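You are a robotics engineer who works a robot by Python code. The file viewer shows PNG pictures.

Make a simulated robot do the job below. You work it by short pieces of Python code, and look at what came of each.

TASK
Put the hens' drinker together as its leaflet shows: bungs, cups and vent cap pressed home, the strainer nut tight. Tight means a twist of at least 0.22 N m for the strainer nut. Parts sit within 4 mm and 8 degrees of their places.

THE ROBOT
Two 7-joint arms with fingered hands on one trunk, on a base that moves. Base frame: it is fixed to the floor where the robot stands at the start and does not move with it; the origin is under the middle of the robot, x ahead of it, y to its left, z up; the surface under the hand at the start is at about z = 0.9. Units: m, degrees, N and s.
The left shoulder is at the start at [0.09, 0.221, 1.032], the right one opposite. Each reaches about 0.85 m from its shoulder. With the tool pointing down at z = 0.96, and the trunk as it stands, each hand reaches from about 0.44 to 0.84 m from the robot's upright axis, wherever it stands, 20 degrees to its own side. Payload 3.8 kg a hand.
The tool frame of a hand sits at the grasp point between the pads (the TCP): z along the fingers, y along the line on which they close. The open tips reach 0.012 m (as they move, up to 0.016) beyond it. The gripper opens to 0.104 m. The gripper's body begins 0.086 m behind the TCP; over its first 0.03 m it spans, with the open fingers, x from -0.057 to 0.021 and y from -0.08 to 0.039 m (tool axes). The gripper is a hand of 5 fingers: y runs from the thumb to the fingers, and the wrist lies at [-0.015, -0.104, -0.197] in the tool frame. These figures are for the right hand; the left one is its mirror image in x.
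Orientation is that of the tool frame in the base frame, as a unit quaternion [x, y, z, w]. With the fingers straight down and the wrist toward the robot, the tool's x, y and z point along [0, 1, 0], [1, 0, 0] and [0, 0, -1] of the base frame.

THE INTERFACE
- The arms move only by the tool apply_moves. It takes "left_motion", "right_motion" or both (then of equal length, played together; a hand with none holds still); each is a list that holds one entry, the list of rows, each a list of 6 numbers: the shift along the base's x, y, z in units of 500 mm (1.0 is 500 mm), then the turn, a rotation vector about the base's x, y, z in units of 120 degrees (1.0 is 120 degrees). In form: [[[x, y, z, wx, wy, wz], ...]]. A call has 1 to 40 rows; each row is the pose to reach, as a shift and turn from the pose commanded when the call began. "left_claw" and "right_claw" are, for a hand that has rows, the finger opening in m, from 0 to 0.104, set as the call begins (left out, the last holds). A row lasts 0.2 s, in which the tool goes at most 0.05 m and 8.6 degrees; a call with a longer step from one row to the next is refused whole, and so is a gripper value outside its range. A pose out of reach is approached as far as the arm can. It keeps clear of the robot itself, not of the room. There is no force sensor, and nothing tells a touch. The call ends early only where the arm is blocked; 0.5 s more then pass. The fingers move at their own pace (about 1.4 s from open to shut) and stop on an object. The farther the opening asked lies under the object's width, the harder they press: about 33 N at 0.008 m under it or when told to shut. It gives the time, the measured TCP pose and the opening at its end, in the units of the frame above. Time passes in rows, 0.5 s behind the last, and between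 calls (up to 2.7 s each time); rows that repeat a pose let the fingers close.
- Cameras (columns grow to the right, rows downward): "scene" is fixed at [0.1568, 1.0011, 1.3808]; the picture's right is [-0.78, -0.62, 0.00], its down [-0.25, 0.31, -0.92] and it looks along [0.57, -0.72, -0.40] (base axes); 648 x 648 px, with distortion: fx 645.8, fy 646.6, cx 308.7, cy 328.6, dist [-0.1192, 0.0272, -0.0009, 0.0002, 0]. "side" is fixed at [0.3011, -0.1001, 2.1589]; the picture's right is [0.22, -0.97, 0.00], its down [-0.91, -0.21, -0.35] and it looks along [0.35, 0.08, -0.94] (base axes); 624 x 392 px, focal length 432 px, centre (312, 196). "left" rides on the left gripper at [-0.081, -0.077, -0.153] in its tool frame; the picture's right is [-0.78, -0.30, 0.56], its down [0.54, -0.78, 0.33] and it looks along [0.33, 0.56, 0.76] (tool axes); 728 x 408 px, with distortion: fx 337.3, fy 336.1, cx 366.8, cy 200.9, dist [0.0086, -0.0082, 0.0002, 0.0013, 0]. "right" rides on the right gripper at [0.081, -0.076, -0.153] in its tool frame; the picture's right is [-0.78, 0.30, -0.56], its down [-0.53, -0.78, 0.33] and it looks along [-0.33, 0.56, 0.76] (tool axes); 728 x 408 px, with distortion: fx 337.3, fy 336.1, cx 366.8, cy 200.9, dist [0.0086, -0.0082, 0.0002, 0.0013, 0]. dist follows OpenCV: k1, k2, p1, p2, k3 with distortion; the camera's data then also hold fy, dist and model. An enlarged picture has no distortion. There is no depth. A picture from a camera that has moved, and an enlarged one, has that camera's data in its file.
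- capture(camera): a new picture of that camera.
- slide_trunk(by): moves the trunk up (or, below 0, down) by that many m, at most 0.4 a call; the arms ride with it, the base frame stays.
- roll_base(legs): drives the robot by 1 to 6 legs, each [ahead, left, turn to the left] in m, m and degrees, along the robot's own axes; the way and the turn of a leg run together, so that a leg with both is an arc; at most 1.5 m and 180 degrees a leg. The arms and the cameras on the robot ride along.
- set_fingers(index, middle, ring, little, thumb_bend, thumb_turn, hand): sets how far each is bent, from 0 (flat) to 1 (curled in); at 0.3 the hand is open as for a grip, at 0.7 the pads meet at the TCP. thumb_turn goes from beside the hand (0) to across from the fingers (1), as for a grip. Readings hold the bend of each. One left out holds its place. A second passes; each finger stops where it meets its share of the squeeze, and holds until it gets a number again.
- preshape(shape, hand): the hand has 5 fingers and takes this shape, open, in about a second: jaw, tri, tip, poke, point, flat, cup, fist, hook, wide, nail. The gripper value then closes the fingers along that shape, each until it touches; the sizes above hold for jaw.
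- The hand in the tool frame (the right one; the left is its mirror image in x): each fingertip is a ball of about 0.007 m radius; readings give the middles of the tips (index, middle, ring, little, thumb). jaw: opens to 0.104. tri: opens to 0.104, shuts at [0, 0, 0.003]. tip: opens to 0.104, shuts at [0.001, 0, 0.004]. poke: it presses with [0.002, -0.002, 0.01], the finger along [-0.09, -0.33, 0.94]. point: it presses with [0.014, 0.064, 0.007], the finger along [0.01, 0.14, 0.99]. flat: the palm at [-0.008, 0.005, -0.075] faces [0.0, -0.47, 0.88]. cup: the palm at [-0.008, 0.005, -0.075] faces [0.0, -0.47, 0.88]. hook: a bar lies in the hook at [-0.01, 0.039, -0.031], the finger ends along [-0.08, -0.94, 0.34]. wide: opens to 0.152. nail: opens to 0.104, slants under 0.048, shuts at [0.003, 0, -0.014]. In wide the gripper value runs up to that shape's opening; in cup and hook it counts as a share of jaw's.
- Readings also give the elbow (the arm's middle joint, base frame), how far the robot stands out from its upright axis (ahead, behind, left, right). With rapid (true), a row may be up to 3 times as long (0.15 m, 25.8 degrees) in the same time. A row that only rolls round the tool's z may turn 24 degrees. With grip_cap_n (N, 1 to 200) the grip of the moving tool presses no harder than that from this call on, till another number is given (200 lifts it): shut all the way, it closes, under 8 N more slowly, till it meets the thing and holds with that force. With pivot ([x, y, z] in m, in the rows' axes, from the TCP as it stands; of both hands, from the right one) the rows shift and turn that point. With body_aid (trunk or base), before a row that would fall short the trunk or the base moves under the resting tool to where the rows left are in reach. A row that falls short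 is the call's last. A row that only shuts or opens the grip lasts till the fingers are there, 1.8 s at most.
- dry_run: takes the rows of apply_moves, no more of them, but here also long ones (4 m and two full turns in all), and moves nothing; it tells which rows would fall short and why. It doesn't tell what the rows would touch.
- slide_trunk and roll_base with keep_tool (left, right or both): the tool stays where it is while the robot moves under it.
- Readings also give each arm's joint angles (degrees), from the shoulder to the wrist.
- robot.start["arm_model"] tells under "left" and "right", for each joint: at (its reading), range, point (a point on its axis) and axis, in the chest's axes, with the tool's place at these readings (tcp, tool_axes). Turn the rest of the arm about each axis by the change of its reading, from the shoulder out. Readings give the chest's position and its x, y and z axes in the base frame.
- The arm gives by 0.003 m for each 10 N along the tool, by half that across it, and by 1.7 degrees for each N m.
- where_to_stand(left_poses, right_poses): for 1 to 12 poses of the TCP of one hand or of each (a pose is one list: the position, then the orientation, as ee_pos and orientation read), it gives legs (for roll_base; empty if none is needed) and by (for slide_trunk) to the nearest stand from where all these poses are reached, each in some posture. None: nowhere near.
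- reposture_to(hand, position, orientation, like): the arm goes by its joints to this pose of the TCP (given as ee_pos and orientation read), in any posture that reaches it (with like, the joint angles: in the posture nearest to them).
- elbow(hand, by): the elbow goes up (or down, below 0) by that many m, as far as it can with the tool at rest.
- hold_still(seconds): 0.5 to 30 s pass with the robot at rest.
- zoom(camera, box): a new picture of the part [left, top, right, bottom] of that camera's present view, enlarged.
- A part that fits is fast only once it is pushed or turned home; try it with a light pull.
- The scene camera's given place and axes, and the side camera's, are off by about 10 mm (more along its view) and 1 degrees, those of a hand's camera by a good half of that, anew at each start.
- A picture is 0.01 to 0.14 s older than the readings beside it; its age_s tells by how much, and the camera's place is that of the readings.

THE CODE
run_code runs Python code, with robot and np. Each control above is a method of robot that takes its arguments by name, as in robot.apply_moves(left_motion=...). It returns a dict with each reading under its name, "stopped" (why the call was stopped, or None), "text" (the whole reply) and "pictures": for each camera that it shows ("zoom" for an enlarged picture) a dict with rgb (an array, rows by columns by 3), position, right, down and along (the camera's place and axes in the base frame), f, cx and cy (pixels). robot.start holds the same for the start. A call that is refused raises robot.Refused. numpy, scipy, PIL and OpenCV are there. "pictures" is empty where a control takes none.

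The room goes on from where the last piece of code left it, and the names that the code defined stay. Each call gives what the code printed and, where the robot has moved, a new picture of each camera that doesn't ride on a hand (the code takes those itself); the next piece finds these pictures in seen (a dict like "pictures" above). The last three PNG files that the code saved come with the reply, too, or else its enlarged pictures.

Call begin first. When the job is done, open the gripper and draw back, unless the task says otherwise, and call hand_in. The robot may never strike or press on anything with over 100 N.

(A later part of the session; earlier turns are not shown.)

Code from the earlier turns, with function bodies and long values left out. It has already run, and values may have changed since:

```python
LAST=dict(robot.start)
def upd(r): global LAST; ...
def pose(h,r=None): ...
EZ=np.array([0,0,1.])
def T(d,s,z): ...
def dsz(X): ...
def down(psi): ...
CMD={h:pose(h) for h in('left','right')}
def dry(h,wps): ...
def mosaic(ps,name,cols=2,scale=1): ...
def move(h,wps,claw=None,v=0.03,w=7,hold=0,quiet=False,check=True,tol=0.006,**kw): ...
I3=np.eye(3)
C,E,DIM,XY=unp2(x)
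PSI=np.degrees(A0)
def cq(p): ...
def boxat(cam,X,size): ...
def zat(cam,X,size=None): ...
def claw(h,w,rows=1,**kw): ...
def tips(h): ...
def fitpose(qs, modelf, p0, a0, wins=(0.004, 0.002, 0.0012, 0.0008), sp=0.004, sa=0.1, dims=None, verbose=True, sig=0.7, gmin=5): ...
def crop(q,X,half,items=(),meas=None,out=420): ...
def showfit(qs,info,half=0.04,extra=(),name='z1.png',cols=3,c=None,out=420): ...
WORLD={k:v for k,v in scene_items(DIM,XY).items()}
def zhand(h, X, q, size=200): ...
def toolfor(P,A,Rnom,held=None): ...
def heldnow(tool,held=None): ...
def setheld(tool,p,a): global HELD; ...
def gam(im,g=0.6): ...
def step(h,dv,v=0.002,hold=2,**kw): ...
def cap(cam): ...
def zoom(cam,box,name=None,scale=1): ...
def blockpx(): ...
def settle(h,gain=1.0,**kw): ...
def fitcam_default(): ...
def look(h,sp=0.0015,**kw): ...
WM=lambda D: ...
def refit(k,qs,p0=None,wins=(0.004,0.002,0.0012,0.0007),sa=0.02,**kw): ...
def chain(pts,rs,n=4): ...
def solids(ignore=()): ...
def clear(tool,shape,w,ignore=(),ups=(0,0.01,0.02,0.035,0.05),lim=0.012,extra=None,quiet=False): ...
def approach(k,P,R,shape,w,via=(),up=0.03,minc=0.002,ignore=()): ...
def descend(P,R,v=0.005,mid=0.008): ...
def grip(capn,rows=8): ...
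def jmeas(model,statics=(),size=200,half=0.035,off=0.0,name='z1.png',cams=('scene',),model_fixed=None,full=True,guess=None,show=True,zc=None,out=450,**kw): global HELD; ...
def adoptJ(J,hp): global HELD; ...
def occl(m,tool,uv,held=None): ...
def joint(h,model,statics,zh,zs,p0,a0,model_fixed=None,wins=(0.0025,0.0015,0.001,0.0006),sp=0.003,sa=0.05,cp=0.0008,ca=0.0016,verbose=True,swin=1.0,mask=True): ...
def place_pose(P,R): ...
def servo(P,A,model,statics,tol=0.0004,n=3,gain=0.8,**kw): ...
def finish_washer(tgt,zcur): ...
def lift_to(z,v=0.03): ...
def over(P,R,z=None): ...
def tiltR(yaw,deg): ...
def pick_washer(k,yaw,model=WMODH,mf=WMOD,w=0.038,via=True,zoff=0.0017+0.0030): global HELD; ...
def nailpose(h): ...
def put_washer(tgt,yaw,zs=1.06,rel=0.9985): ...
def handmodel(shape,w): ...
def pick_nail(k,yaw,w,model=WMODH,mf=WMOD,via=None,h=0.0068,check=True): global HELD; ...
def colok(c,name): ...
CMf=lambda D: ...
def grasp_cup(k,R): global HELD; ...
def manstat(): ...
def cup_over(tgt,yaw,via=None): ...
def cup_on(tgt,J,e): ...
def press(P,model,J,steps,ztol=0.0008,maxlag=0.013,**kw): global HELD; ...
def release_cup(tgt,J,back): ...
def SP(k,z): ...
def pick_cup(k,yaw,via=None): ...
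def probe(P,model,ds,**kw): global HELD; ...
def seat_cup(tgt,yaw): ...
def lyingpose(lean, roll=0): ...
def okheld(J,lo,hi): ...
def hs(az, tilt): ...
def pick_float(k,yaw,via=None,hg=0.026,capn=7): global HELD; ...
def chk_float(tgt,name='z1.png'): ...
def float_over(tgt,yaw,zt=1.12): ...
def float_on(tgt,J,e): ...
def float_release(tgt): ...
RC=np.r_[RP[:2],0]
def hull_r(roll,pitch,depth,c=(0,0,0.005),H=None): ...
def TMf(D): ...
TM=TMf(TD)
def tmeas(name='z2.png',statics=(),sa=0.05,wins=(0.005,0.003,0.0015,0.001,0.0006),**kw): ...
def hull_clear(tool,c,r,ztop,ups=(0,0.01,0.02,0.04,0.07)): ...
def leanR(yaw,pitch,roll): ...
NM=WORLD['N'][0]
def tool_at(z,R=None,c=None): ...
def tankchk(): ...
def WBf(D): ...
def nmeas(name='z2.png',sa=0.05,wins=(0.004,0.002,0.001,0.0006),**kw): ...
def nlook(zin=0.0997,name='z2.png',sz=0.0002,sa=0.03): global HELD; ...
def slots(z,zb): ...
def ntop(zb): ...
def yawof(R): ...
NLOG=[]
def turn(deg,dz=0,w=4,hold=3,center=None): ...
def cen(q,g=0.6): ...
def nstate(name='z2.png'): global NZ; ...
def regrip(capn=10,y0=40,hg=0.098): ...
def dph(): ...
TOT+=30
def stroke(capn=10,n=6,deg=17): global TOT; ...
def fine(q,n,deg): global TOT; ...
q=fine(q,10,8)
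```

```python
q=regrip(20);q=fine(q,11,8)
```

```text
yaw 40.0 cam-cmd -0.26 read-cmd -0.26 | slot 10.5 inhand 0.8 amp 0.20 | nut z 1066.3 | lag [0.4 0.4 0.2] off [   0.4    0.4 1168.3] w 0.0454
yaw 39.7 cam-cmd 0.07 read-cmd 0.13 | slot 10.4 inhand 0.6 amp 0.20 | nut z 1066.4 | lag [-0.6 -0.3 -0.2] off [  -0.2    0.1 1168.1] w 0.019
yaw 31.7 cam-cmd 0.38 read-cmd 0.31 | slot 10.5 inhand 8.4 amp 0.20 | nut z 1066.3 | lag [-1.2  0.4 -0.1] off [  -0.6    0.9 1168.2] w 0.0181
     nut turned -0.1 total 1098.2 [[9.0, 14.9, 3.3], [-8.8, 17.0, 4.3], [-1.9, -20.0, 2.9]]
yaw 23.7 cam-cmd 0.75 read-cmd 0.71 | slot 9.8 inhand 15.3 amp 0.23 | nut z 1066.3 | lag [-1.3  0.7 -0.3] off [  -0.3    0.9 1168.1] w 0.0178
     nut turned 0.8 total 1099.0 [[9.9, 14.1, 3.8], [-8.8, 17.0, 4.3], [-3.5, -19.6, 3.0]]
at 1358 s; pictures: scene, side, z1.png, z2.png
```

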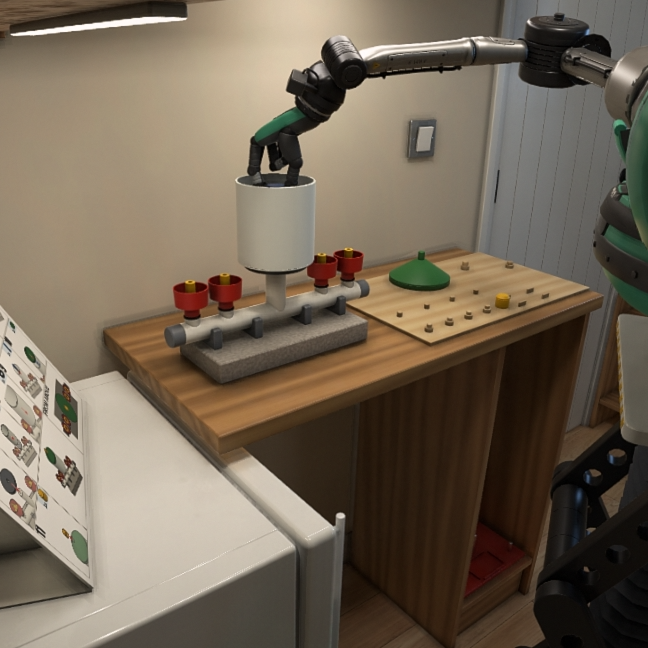

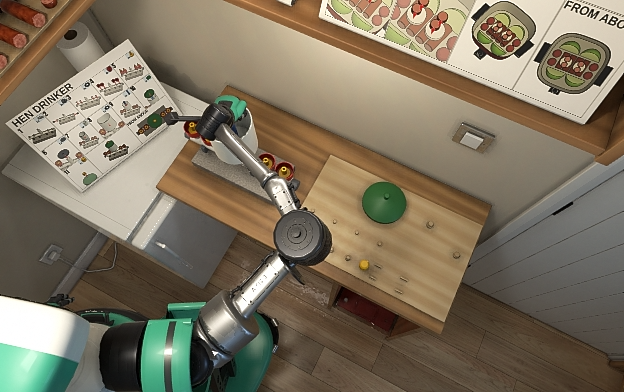

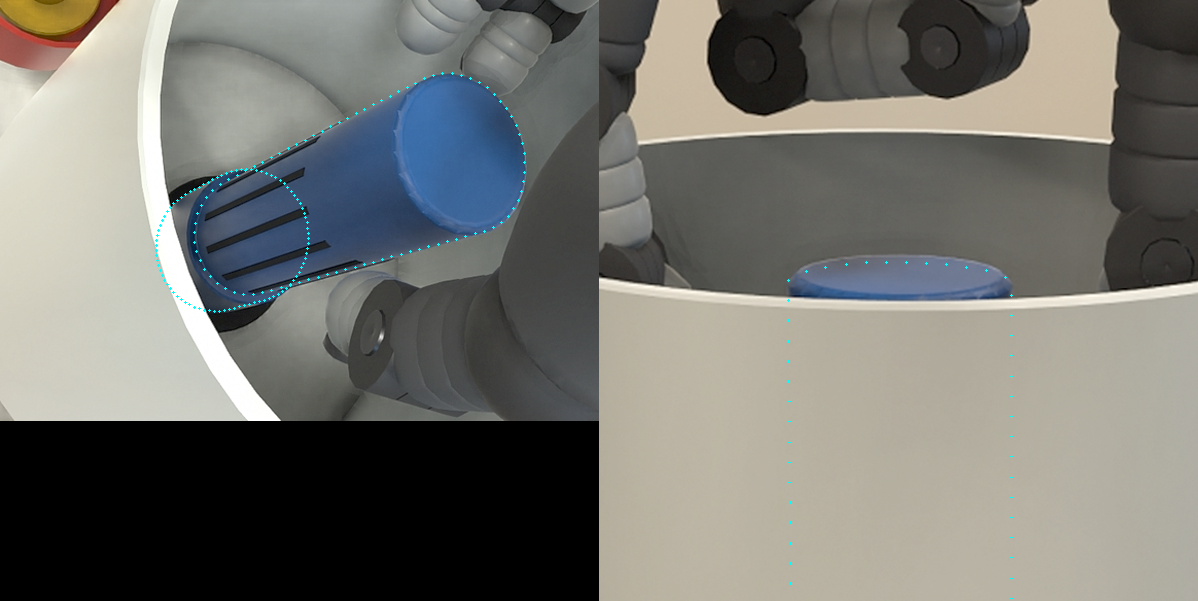

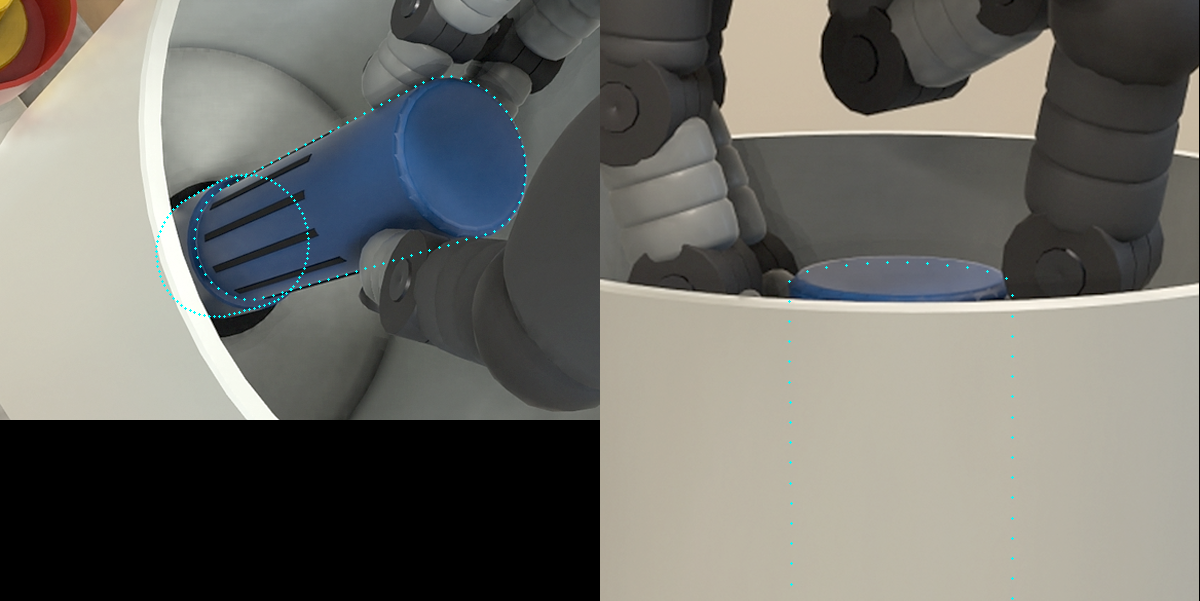

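```python
def fine2(q,n,deg):
    global TOT
    for i in range(n):
        turn(-deg,w=2,center=cen(q,0.3));q=nstate();d=(NLOG[-2][2]-NLOG[-1][2]+8)%30-8;TOT+=d
        print('     nut turned %.1f total %.1f'%(d,TOT),(tips('right')[[0,1,4]]*1000).round(1).tolist())
    return q
q=fine2(q,5,6);print(tankchk()[1])
```

```text
yaw 17.7 cam-cmd 1.09 read-cmd 0.99 | slot 1.0 inhand 12.2 amp 0.21 | nut z 1066.5 | lag [-1.3  0.8 -0.2] off [  -0.     0.8 1168.2] w 0.0184
     nut turned 8.8 total 1107.8 [[9.2, 15.3, 3.7], [-9.7, 16.1, 3.4], [-2.5, -19.8, 2.5]]
yaw 11.7 cam-cmd 1.21 read-cmd 1.20 | slot 26.1 inhand 13.1 amp 0.24 | nut z 1066.4 | lag [-1.3  1.  -0.3] off [   0.1    0.9 1168. ] w 0.0184
     nut turned 4.9 total 1112.7 [[9.2, 15.3, 3.7], [-10.5, 15.2, 2.8], [-2.5, -19.8, 2.5]]
yaw 5.7 cam-cmd 1.25 read-cmd 1.17 | slot 21.5 inhand 14.5 amp 0.25 | nut z 1066.4 | lag [-1.2  1.  -0.3] off [   0.3    0.6 1168.1] w 0.0179
     nut turned 4.6 total 1117.3 [[9.2, 15.3, 3.7], [-9.0, 15.9, 3.5], [-2.5, -19.8, 2.5]]
yaw -0.3 cam-cmd 1.41 read-cmd 1.45 | slot 17.9 inhand 16.7 amp 0.25 | nut z 1066.4 | lag [-1.3  1.4 -0.3] off [   0.3    0.8 1168.1] w 0.0179
     nut turned 3.6 total 1120.9 [[9.2, 15.3, 3.7], [-9.0, 16.4, 3.9], [-3.0, -19.9, 2.9]]
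yaw -6.3 cam-cmd 1.55 read-cmd 1.56 | slot 14.4 inhand 19.1 amp 0.23 | nut z 1066.3 | lag [-1.3  1.9 -0.3] off [   0.3    1.1 1168.1] w 0.0179
     nut turned 3.5 total 1124.4 [[9.2, 15.3, 3.7], [-9.0, 16.4, 3.9], [-4.2, -19.5, 1.8]]
[-0.1 -0.1 -0.2]
at 1364 s; pictures: scene, side, z2.png
```

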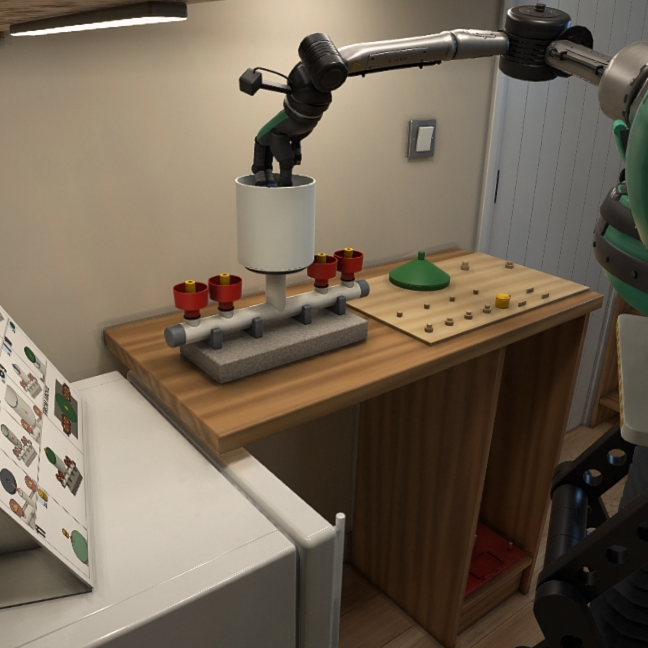

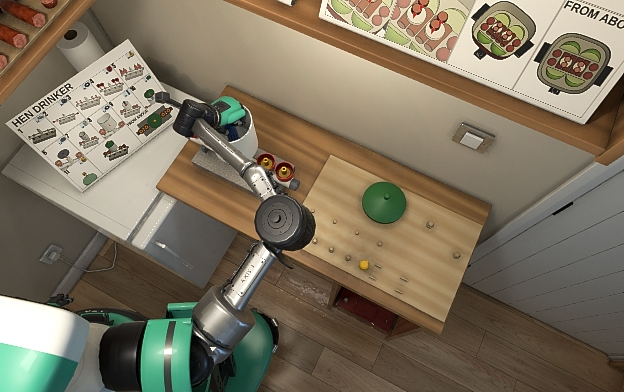

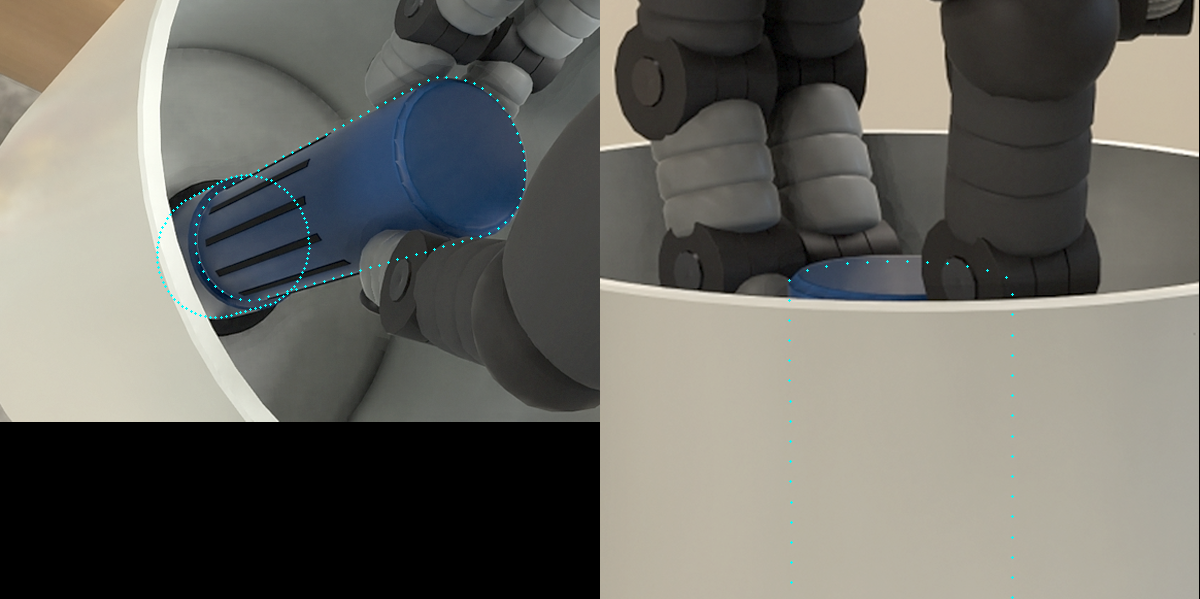

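```python
y0=NLOG[-1][1];r0=yawof(pose('right')[1]);j0=np.array(LAST['right_joint angles'])
claw('right',0.046,rows=6)
q=nstate();print('spring-back cam %.2f read %.2f'%(y0-NLOG[-1][1],r0-yawof(pose('right')[1])),np.array(LAST['right_joint angles'])-j0)
```

```text
yaw -6.3 cam-cmd 0.44 read-cmd 0.41 | slot 14.9 inhand 20.7 amp 0.20 | nut z 1066.2 | lag [ 0.3 -0.2 -0.4] off [   1.9   -1.  1167.9] w 0.0459
spring-back cam 1.12 read 1.14 [-0.1 -0.3  0.  -0.5  0.   0.6  0.7]
at 1367 s; pictures: scene, side, z2.png
```

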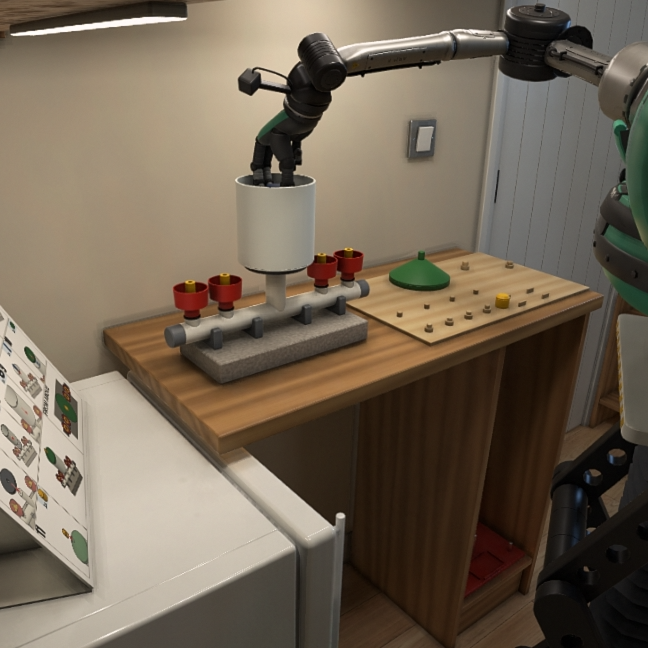

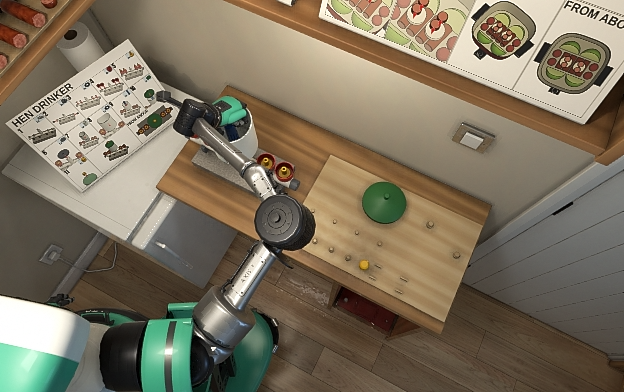

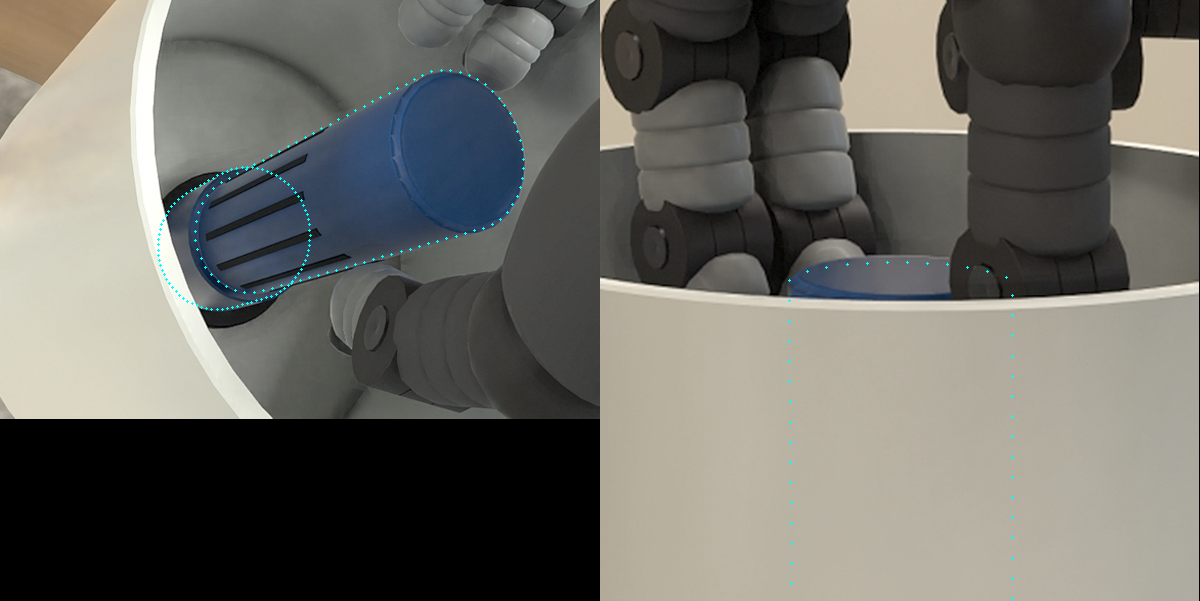

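```python
q=regrip(28,y0=30);T0=TOT
for i in range(8):
    q=fine2(q,1,6)
    if TOT-T0>12: break
y0=NLOG[-1][1];j0=np.array(LAST['right_joint angles'])
claw('right',0.046,rows=6)
q=nstate();print('spring-back %.2f'%(y0-NLOG[-1][1]),np.array(LAST['right_joint angles'])-j0,'extra turn',TOT-T0)
```

```text
yaw 30.0 cam-cmd -0.04 read-cmd -0.05 | slot 14.5 inhand 14.6 amp 0.23 | nut z 1066.1 | lag [-1.  -0.1 -0.4] off [  -1.    -0.1 1167.5] w 0.0459
yaw 30.0 cam-cmd 0.02 read-cmd -0.05 | slot 14.6 inhand 14.6 amp 0.23 | nut z 1066.3 | lag [-0.   0.8  0.2] off [  -1.     0.7 1167.7] w 0.0184
yaw 24.0 cam-cmd 0.36 read-cmd 0.38 | slot 14.7 inhand 20.4 amp 0.20 | nut z 1066.4 | lag [-0.7  2.1  0.2] off [  -1.3    1.9 1167.7] w 0.018
     nut turned -0.1 total 1124.3 [[9.1, 15.1, 4.6], [-9.0, 17.8, 4.0], [-1.9, -19.7, 2.3]]
yaw 18.0 cam-cmd 0.43 read-cmd 0.39 | slot 14.8 inhand 26.4 amp 0.21 | nut z 1066.4 | lag [-0.5  2.4  0.2] off [  -0.5    1.6 1167.7] w 0.0175
     nut turned -0.1 total 1124.2 [[9.1, 15.1, 4.6], [-6.1, 18.4, 4.4], [-1.1, -19.3, 2.8]]
yaw 12.0 cam-cmd 0.65 read-cmd 0.57 | slot 14.5 inhand 1.9 amp 0.21 | nut z 1066.4 | lag [-0.8  0.3  0.1] off [  -0.5   -0.9 1167.6] w 0.0174
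     nut turned 0.3 total 1124.5 [[10.9, 15.4, 4.1], [-10.9, 15.5, 3.4], [-0.4, -19.5, 1.7]]
yaw 6.0 cam-cmd 0.71 read-cmd 0.70 | slot 14.7 inhand 8.0 amp 0.21 | nut z 1066.3 | lag [-0.5 -1.   0.1] off [   0.    -1.9 1167.6] w 0.0163
     nut turned -0.1 total 1124.4 [[12.2, 15.0, 3.4], [-8.1, 16.4, 3.0], [-0.4, -19.5, 1.7]]
yaw -0.0 cam-cmd 0.49 read-cmd 0.52 | slot 14.1 inhand 13.6 amp 0.22 | nut z 1066.3 | lag [ 0.3 -4.6  0.6] off [   1.    -4.9 1168. ] w 0.0164
     nut turned 0.6 total 1125.0 [[8.1, 17.2, 4.9], [-10.0, 10.1, 1.8], [0.4, -20.4, 2.9]]
yaw -6.0 cam-cmd 0.28 read-cmd 0.27 | slot 13.7 inhand 19.5 amp 0.24 | nut z 1066.5 | lag [ 0.1 -5.6  0.5] off [   0.6   -4.4 1168. ] w 0.0164
     nut turned 0.4 total 1125.3 [[8.6, 15.6, 4.2], [-10.3, 11.9, 3.1], [-1.5, -20.1, 1.8]]
yaw -12.0 cam-cmd 0.48 read-cmd 0.55 | slot 13.4 inhand 25.0 amp 0.21 | nut z 1066.3 | lag [-0.2 -6.1  0.4] off [   0.4   -3.6 1167.9] w 0.0165
     nut turned 0.3 total 1125.6 [[8.6, 15.6, 4.2], [-9.1, 13.2, 2.4], [-4.4, -19.3, 2.3]]
yaw -18.0 cam-cmd -0.24 read-cmd -0.32 | slot 14.0 inhand 2.3 amp 0.21 | nut z 1066.4 | lag [-0.7 -7.6 -0.2] off [  -0.1   -4.  1167.2] w 0.0159
     nut turned -0.6 total 1125.0 [[10.3, 16.1, 3.4], [-9.1, 13.2, 2.4], [-6.1, -18.7, 2.0]]
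yaw -18.0 cam-cmd -0.01 read-cmd -0.03 | slot 14.0 inhand 2.1 amp 0.21 | nut z 1066.3 | lag [ 0.1  0.9 -0. ] off [   0.7    4.4 1167.4] w 0.0466
spring-back -0.23 [-0.2 -0.6  0.3 -0.6  0.3 -0.3  0. ] extra turn 0.6037194247869593
at 1387 s; pictures: scene, side, z1.png, z2.png
```

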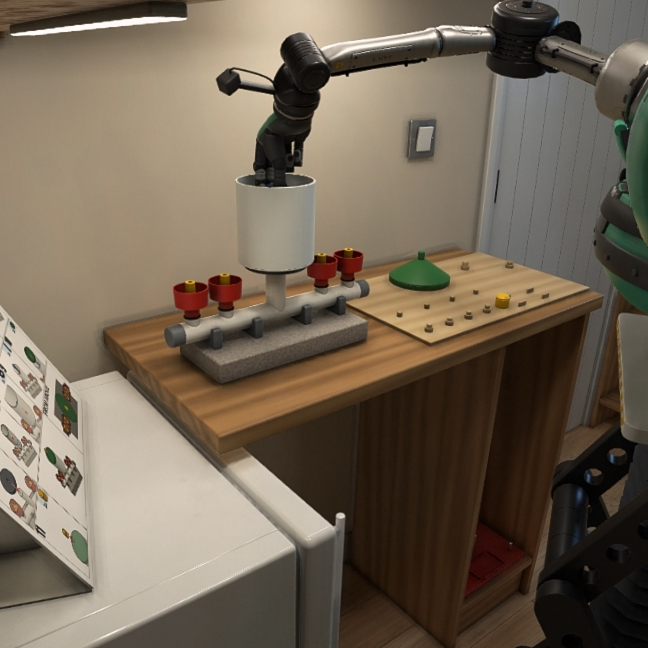

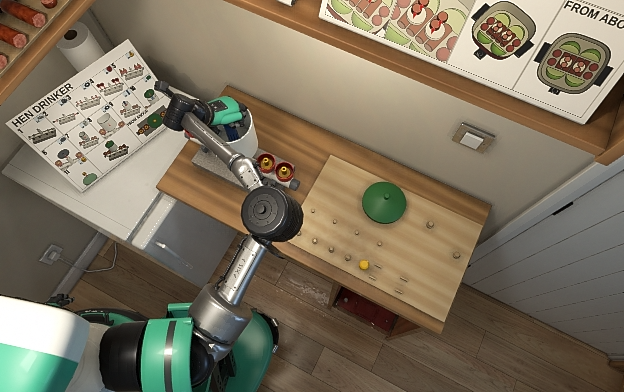

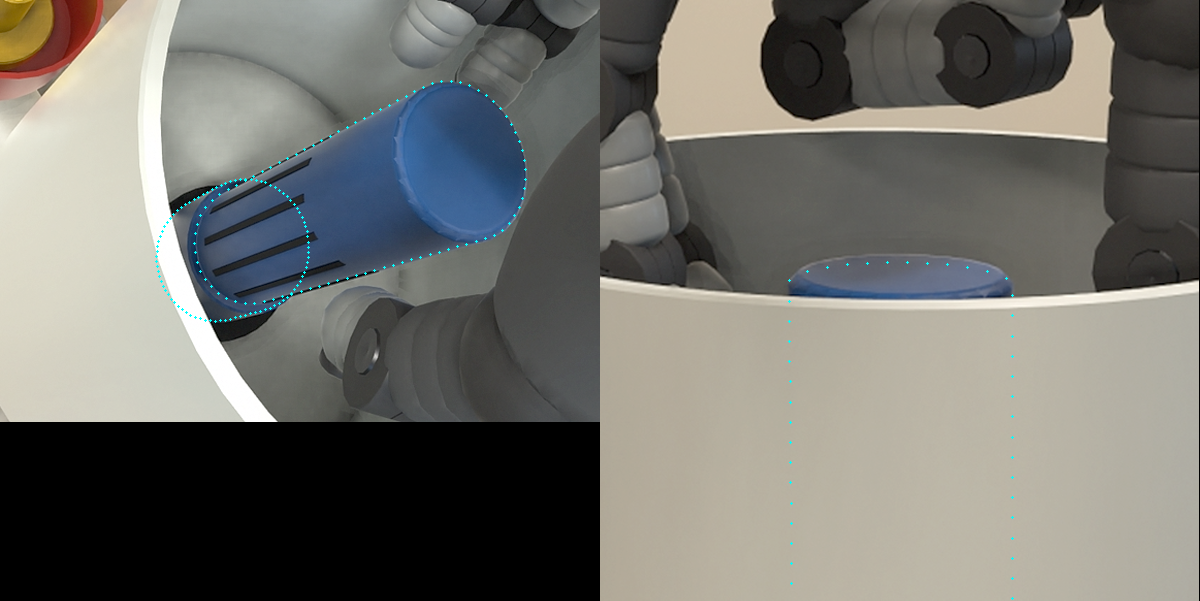

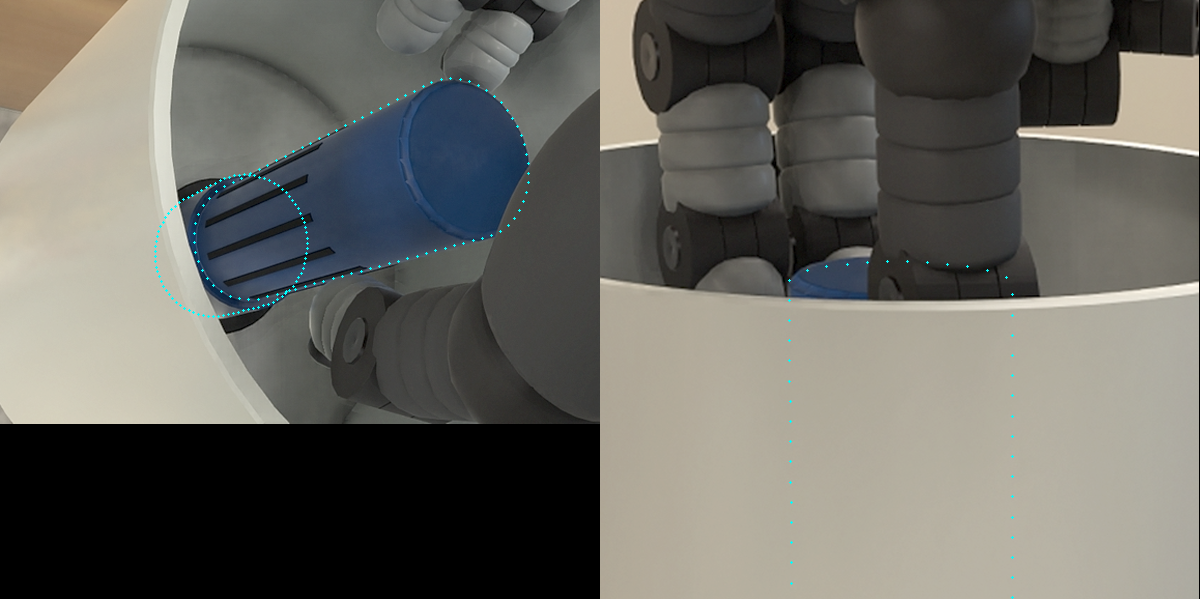

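```python
q=settle('right',verbose=False)
move('right',(RC+1.1685*EZ,CMD['right'][1]),v=0.002,hold=1,quiet=True)
move('right',[lift_to(1.25)],v=0.008,hold=3,quiet=True)
q=look('right');p=RC+1.067*EZ
z=zhand('right',p+0.04*EZ,q,220);F=fitpose([z],NM,p,EZ,sp=np.array([0.001,0.001,0.003]),sa=0.01,wins=(0.003,0.002,0.001,0.0006))
mosaic([gam(crop(z,p+0.04*EZ,0.06,[],None,700),0.7)],'z1.png',cols=1);print(tankchk()[1])
WORLD['N']=([([(DIM['nr2'],0.09),(DIM['nr2'],DIM['nz2'])],'blue',None,'blue')],RC+1.067*EZ,I3);WORLD.pop('W5',None)
L=WORLD['L'][1];LM=WORLD['L'][0];print(LM)
P=L+(0.0585+0.0036)*EZ
for yaw in (5,-10,-25):
    R=down(PSI+yaw);print(yaw,dry('right',[over(P,R,1.25),(P,R),over(P,R,1.27),over(RC,R,1.27),over(RC,R,1.24)])[:100].replace('\n',' | '),clear((P,R),'tri',0.03,['L'],lim=0.04))
    V=WORLD['V'][1]+0.018*EZ;print('  cap',dry('right',[over(V,R,1.25),(V,R),over(V,R,1.29),over(RC,R,1.29),over(RC,R,1.24)])[:100].replace('\n',' | '),clear((V,R),'tri',0.044,['V'],lim=0.04))
```

```text
cam n 534 med 0.34 tool dsz [0.7267 0.4458 1.2504] vs cmd mm [ 0.5 -1.1  0.4] deg [-0.05  0.05 -0.05]
fit dsz [0.7256 0.4466 1.0674] axis [-0.0015  0.0039  1.    ] n [85] med 0.3 sd mm [0.14 0.24 0.85] deg [0.1 0.1] {}
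[-0.1  0.  -0.1]
[([(np.float64(0.06753349967946234), 0), (np.float64(0.06753349967946234), np.float64(0.012468134783442412)), (np.float64(0.009332549085149341), np.float64(0.051666057274555574))], 'green', None, 'green'), ([(np.float64(0.0073325490851493405), np.float64(0.051666057274555574)), (np.float64(0.0073325490851493405), np.float64(0.06722124254319092))], 'green', None, 'green')]
5 right hand would fall short: row 1, 2, 3 (row 1: joint 7 at its end (1 is at the shoulder); short by {}
  cap every row is in reach | right fingertips at the last pose, as now bent (base frame): [[0.849, 0.246, 1 {'peg4': (32.4, 'middle'), 'peg8': (33.8, 'index')}
-10 every row is in reach | right fingertips at the last pose, as now bent (base frame): [[0.848, 0.238, 1 {}
  cap every row is in reach | right fingertips at the last pose, as now bent (base frame): [[0.848, 0.238, 1 {'peg4': (34.0, 'index'), 'peg8': (37.6, 'thumb')}
-25 every row is in reach | right fingertips at the last pose, as now bent (base frame): [[0.846, 0.23, 1. {}
  cap every row is in reach | right fingertips at the last pose, as now bent (base frame): [[0.846, 0.23, 1. {'peg4': (32.4, 'index'), 'peg8': (30.3, 'thumb')}
at 1391 s; pictures: scene, side, z1.png
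```

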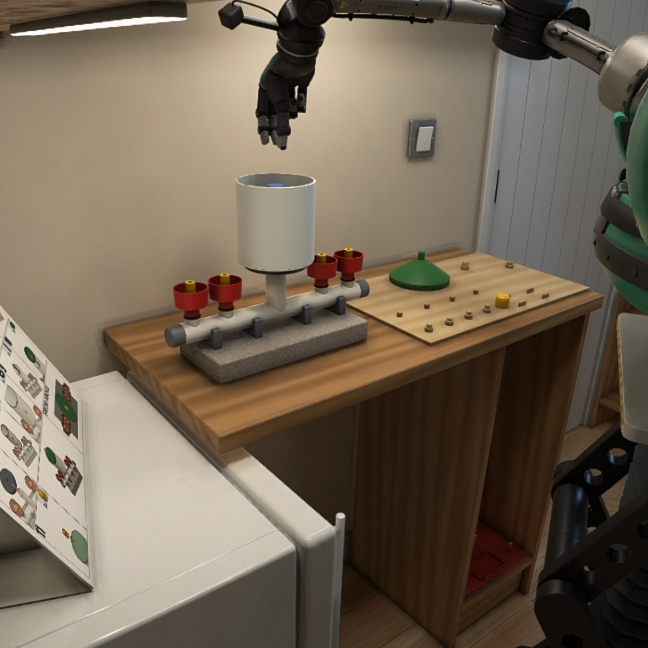

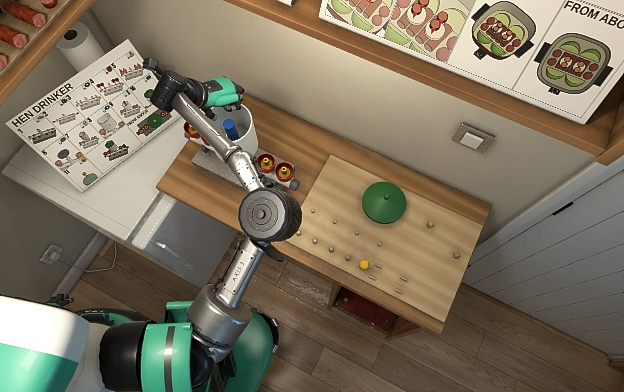

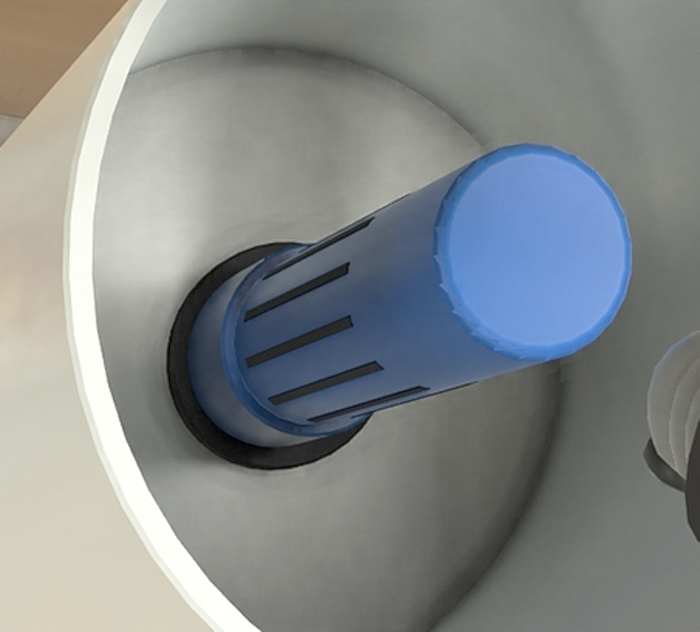

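```python
RL=down(PSI-20);HL=0.0585
P=L+(HL+0.0036)*EZ
q=approach('L',P,RL,'tri',0.030,via=[(T(0.72,0.25,1.25),RL),over(P,RL,1.12)],up=0.025)
qs=[zhand('right',L+0.03*EZ,q,420),zat('scene',L+0.03*EZ)]
F=refit('L',qs,sp=np.array([0.003,0.003,0.0002]),sa=0.003,wins=(0.004,0.002,0.001,0.0006));showfit(qs,F[2],0.09,out=600,c=L+0.03*EZ,name='z1.png')
L=WORLD['L'][1];P=L+(HL+0.0036)*EZ
q=descend(P,RL,mid=0.008)
o=q['tool'][0]-P
if np.linalg.norm(o)>0.0011:
    step('right',-0.7*o,v=0.001,hold=3,quiet=True);q=look('right',verbose=False);print('off',(dsz(q['tool'][0]-P)*1000).round(1))
grip(12,rows=8);WORLD.pop('L');setheld(q['tool'],L,EZ)
step('right',0.010*EZ,v=0.002,hold=4,quiet=True)
LK=dict(model_fixed=LM,off=0.03,zc=0.03,half=0.09,size=420,out=600)
J,hp=jmeas(LM,sa=0.05,name='z2.png',wins=(0.005,0.003,0.0015,0.001,0.0006),**LK);HELD=hp
upd(robot.hold_still(seconds=4));print(LAST['right_gripper_width'],(tips('right')[[0,1,4]]*1000).round(1).tolist())
J,hp=jmeas(LM,sa=0.05,name='z2.png',wins=(0.005,0.003,0.0015,0.001,0.0006),**LK)
```

```text
clear {}
cam n 66 med 0.16 tool dsz [ 0.8196 -0.0026  0.9964] vs cmd mm [-0.8 -1.7  0.2] deg [ 0.   -0.11  0.07]
fit dsz [ 0.8204 -0.0009  0.9092] axis [-0.0001  0.0015  1.    ] n [56, 116] med 0.33 sd mm [0.09 0.17 0.09] deg [0.1 0.1] {}
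L moved [-0.1  0.1  0.1]
cam n 53 med 0.15 tool dsz [ 0.8204 -0.0011  0.9788] vs cmd mm [-0.  -0.2 -0.5] deg [-0.04 -0.06 -0.  ]
cam n 50 med 0.21 tool dsz [ 0.8211 -0.0002  0.9715] vs cmd mm [0.7 0.6 0.2] deg [-0.1  -0.09 -0.12]
at grasp, off mm [0.7 0.6 0.2]
width 0.0091 [[8.7, 10.7, 4.0], [-8.1, 13.0, 3.3], [0.8, -9.9, 3.0]]
in hand mm [-0.8 -0.5 62.3] [-0.001  0.002 -1.   ]
J [ 0.8215 -0.0011  0.9201] [0.027 0.011 1.   ] n [63, 60, 77] 0 med 0.41 None sd [0.6  1.12 0.39] cam [-0.4  0.  -0.6] inh [-1.9  1.5 62. ] [ 0.021  0.023 -1.   ]
0.0086 [[9.0, 10.8, 3.2], [-10.4, 11.7, 4.1], [0.2, -9.8, 3.5]]
J [ 0.822  -0.      0.9196] [ 0.023 -0.024  0.999] n [60, 59, 72] 0 med 0.38 None sd [0.61 1.13 0.4 ] cam [-0.1 -0.5 -0.7] inh [-0.4  1.1 62.2] [-0.013  0.032 -0.999]
at 1409 s; pictures: scene, side, z1.png, z2.png
```

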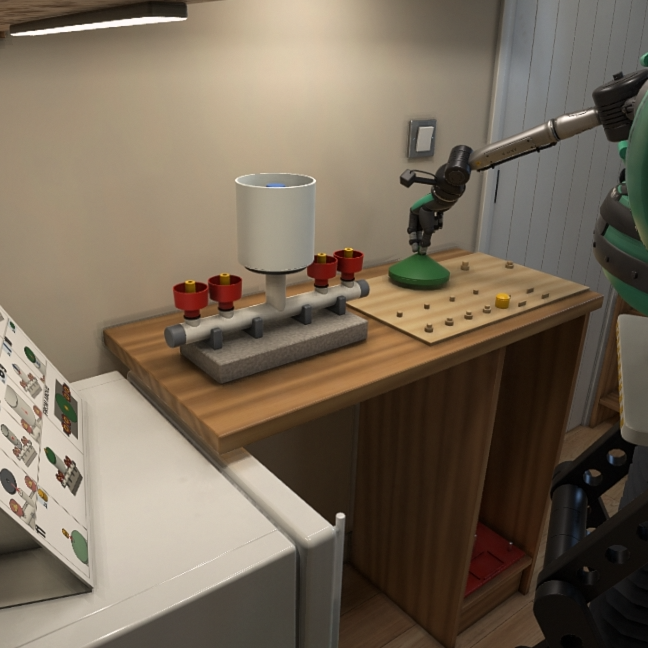

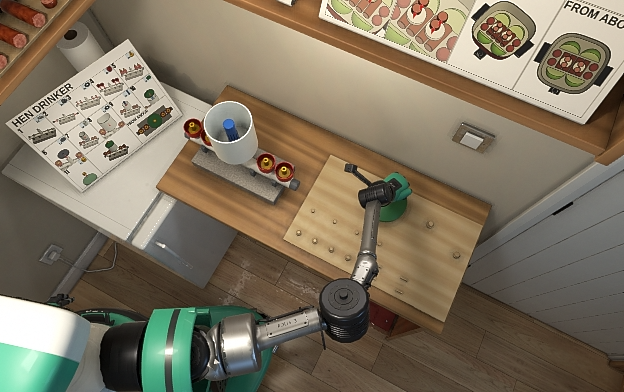

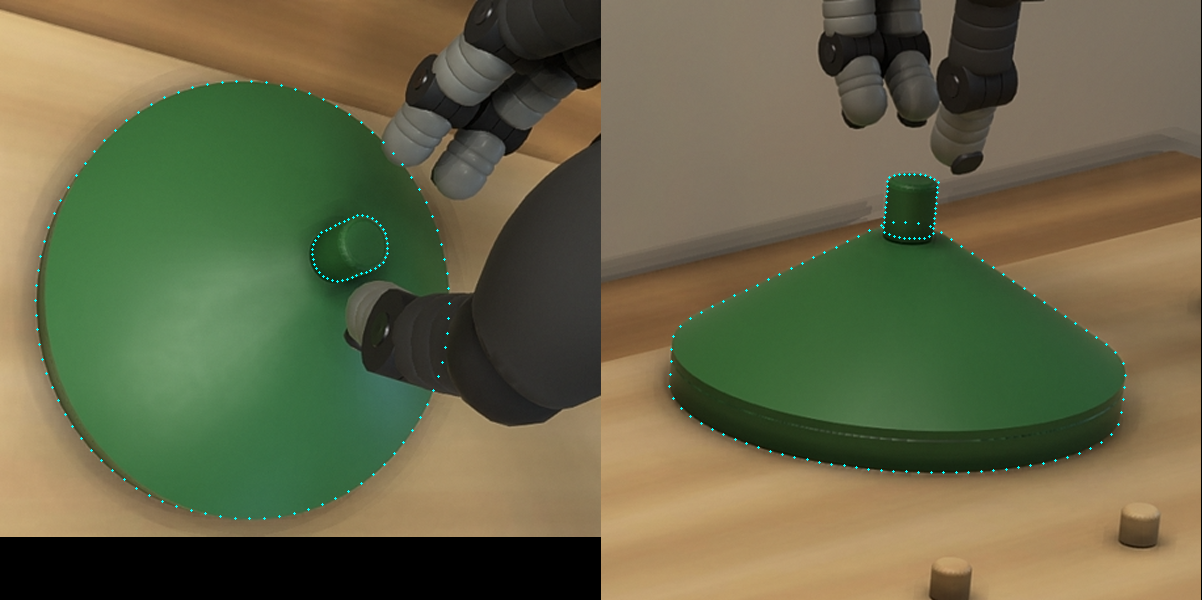

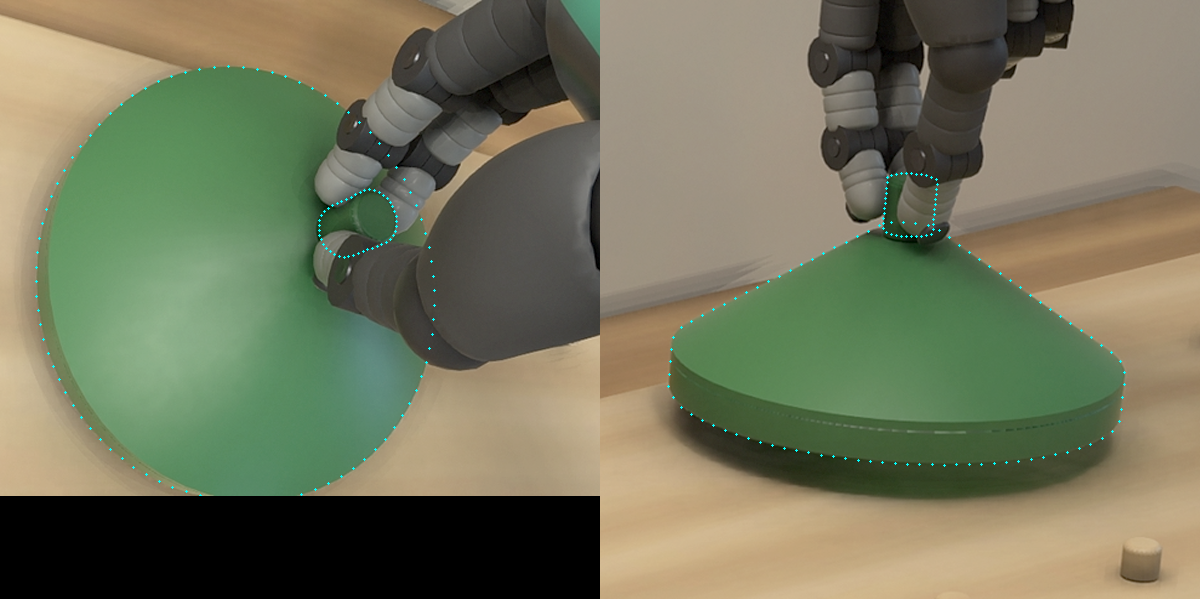

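```python
adoptJ(J,hp);R=CMD['right'][1]
Rl2=down(PSI-10);tp=toolfor(RC+1.203*EZ,EZ,Rl2)
move('right',[(CMD['right'][0]+0.04*EZ,R)],v=0.008,quiet=True)
move('right',[(T(0.77,0.08,1.12),R),(T(0.74,0.20,1.25),R),(T(0.73,0.30,1.28),tp[1]),(tp[0]+0.012*EZ,tp[1])],v=0.016,w=3,hold=1)
assert LAST['right_gripper_width']>0.003
move('right',tp,v=0.003,hold=4,quiet=True)
def lmeas(name='z2.png',sa=0.05,wins=(0.005,0.003,0.0015,0.001,0.0006)):
    h='right';zf=cq(cap(h));p,a=heldnow(zf['tool'])
    zh=[cq(zoom(h,boxat(h,p+0.03*a,420))),zf];zs=[zat('scene',p+0.02*a,130)]
    st=[WORLD[k] for k in manstat() if k not in('N','R','D','T')]+[(TM[:1],WORLD['T'][1],I3)]
    J,hp=joint(h,LM,st,zh,zs,p,a,model_fixed=LM,cp=0.0015,sa=sa,wins=wins)
    qs=J[2]['qs'];mosaic([gam(i,0.7) for i in showfit([qs[0],qs[2]],J[2],0.09,[WORLD['T']+((255,0,0),)],name=None,c=J[0]+0.02*J[1],out=700)],name,cols=2)
    print('   lid',(dsz(J[0]-RC)*1000).round(2),'lag',(dsz(J[2]['tool'][0]-CMD['right'][0])*1000).round(1));return J,hp
J,hp=lmeas()
```

```text
right dsz [0.7229 0.4482 1.2779] err mm [-0.6 -0.2  0.8] deg [-0.17  0.45 -0.04] w 0.0096 q [112.4, 40.4, -96.9, 85.1, -112.7, 94.6, -99.9]
J [0.7262 0.4472 1.2027] [ 0.025 -0.004  1.   ] n [73, 85, 66] 382 med 0.36 0.39 sd [0.21 0.24 0.16] cam [ 0.8  1.1 -0.1] inh [-0.7  0.3 61.6] [-0.017  0.05  -0.999]
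   lid [   0.01    0.43 1202.68] lag [ 1.3  0.8 -0.9]
at 1420 s; pictures: scene, side, z2.png
```

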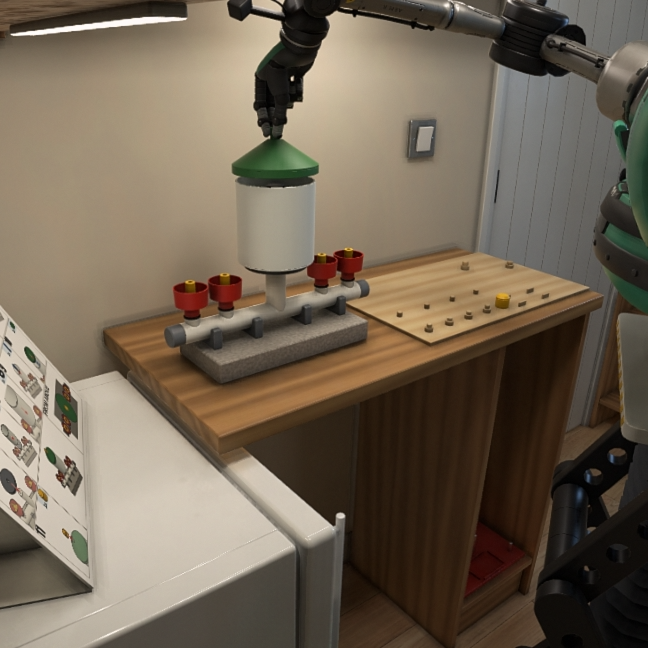

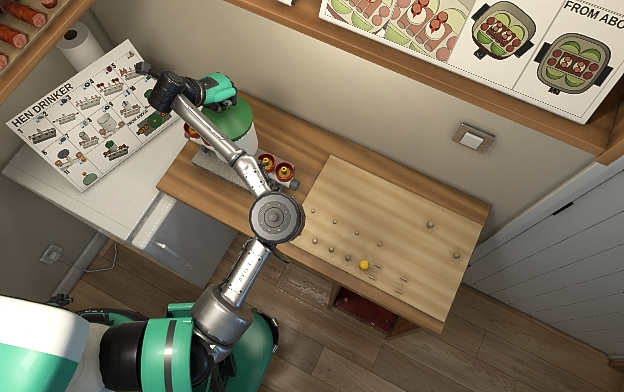

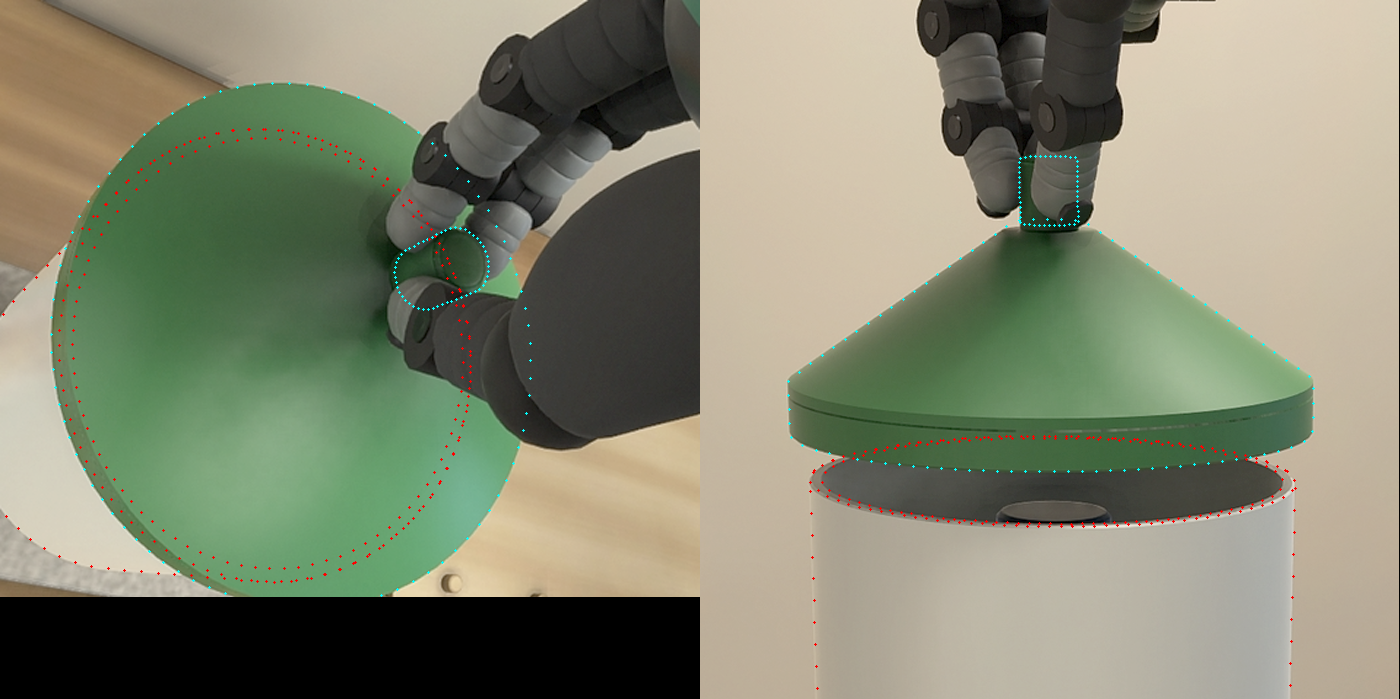

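```python
adoptJ(J,hp)
move('right',toolfor(RC+1.1935*EZ,EZ,Rl2),v=0.002,w=0.5,hold=4,quiet=True)
for i in range(3):
    J,hp=lmeas('z1.png',sa=0.03,wins=(0.003,0.0015,0.001,0.0006));adoptJ(J,hp);o=J[0]-RC-1.1935*EZ
    if np.hypot(*o[:2])<0.0008: break
    step('right',-0.6*o,v=0.001,hold=4,quiet=True)
assert np.hypot(*o[:2])<0.0015
o[2]=0
step('right',-0.5*o-(J[0][2]-1.184)*EZ,v=0.001,hold=4,quiet=True)
J,hp=lmeas('z2.png');HELD=hp
```

```text
J [0.7271 0.446  1.1938] [-0.037  0.007  0.999] n [70, 80, 69] 390 med 0.35 0.39 sd [0.2  0.24 0.17] cam [ 0.3  0.4 -1. ] inh [-0.2  1.9 62. ] [-0.02   0.012 -1.   ]
   lid [   0.95   -0.77 1193.83] lag [-0.6 -0.9  0.6]
J [0.7272 0.4461 1.1939] [-0.037  0.007  0.999] n [68, 80, 69] 387 med 0.36 0.39 sd [0.2  0.24 0.17] cam [ 0.4  0.4 -0.9] inh [-0.2  2.  62.1] [-0.02   0.011 -1.   ]
   lid [   0.96   -0.76 1193.91] lag [ 0.6 -0.5  0.3]
J [0.7268 0.4458 1.193 ] [-0.038  0.022  0.999] n [69, 77, 69] 390 med 0.35 0.38 sd [0.21 0.24 0.18] cam [ 1.6 -0.8 -0.4] inh [-0.9  2.4 62.3] [-0.004  0.008 -1.   ]
   lid [   0.58   -1.03 1193.02] lag [-0.1  0.  -0.5]
J [0.7251 0.4481 1.1851] [-0.005 -0.004  1.   ] n [67, 81, 71] 388 med 0.37 0.37 sd [0.2  0.23 0.17] cam [ 0.8  0.8 -1.3] inh [-0.1  0.6 61.8] [-0.027  0.047 -0.999]
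   lid [  -1.12    1.28 1185.12] lag [0.5 0.2 0.4]
at 1429 s; pictures: scene, side, z1.png, z2.png
```

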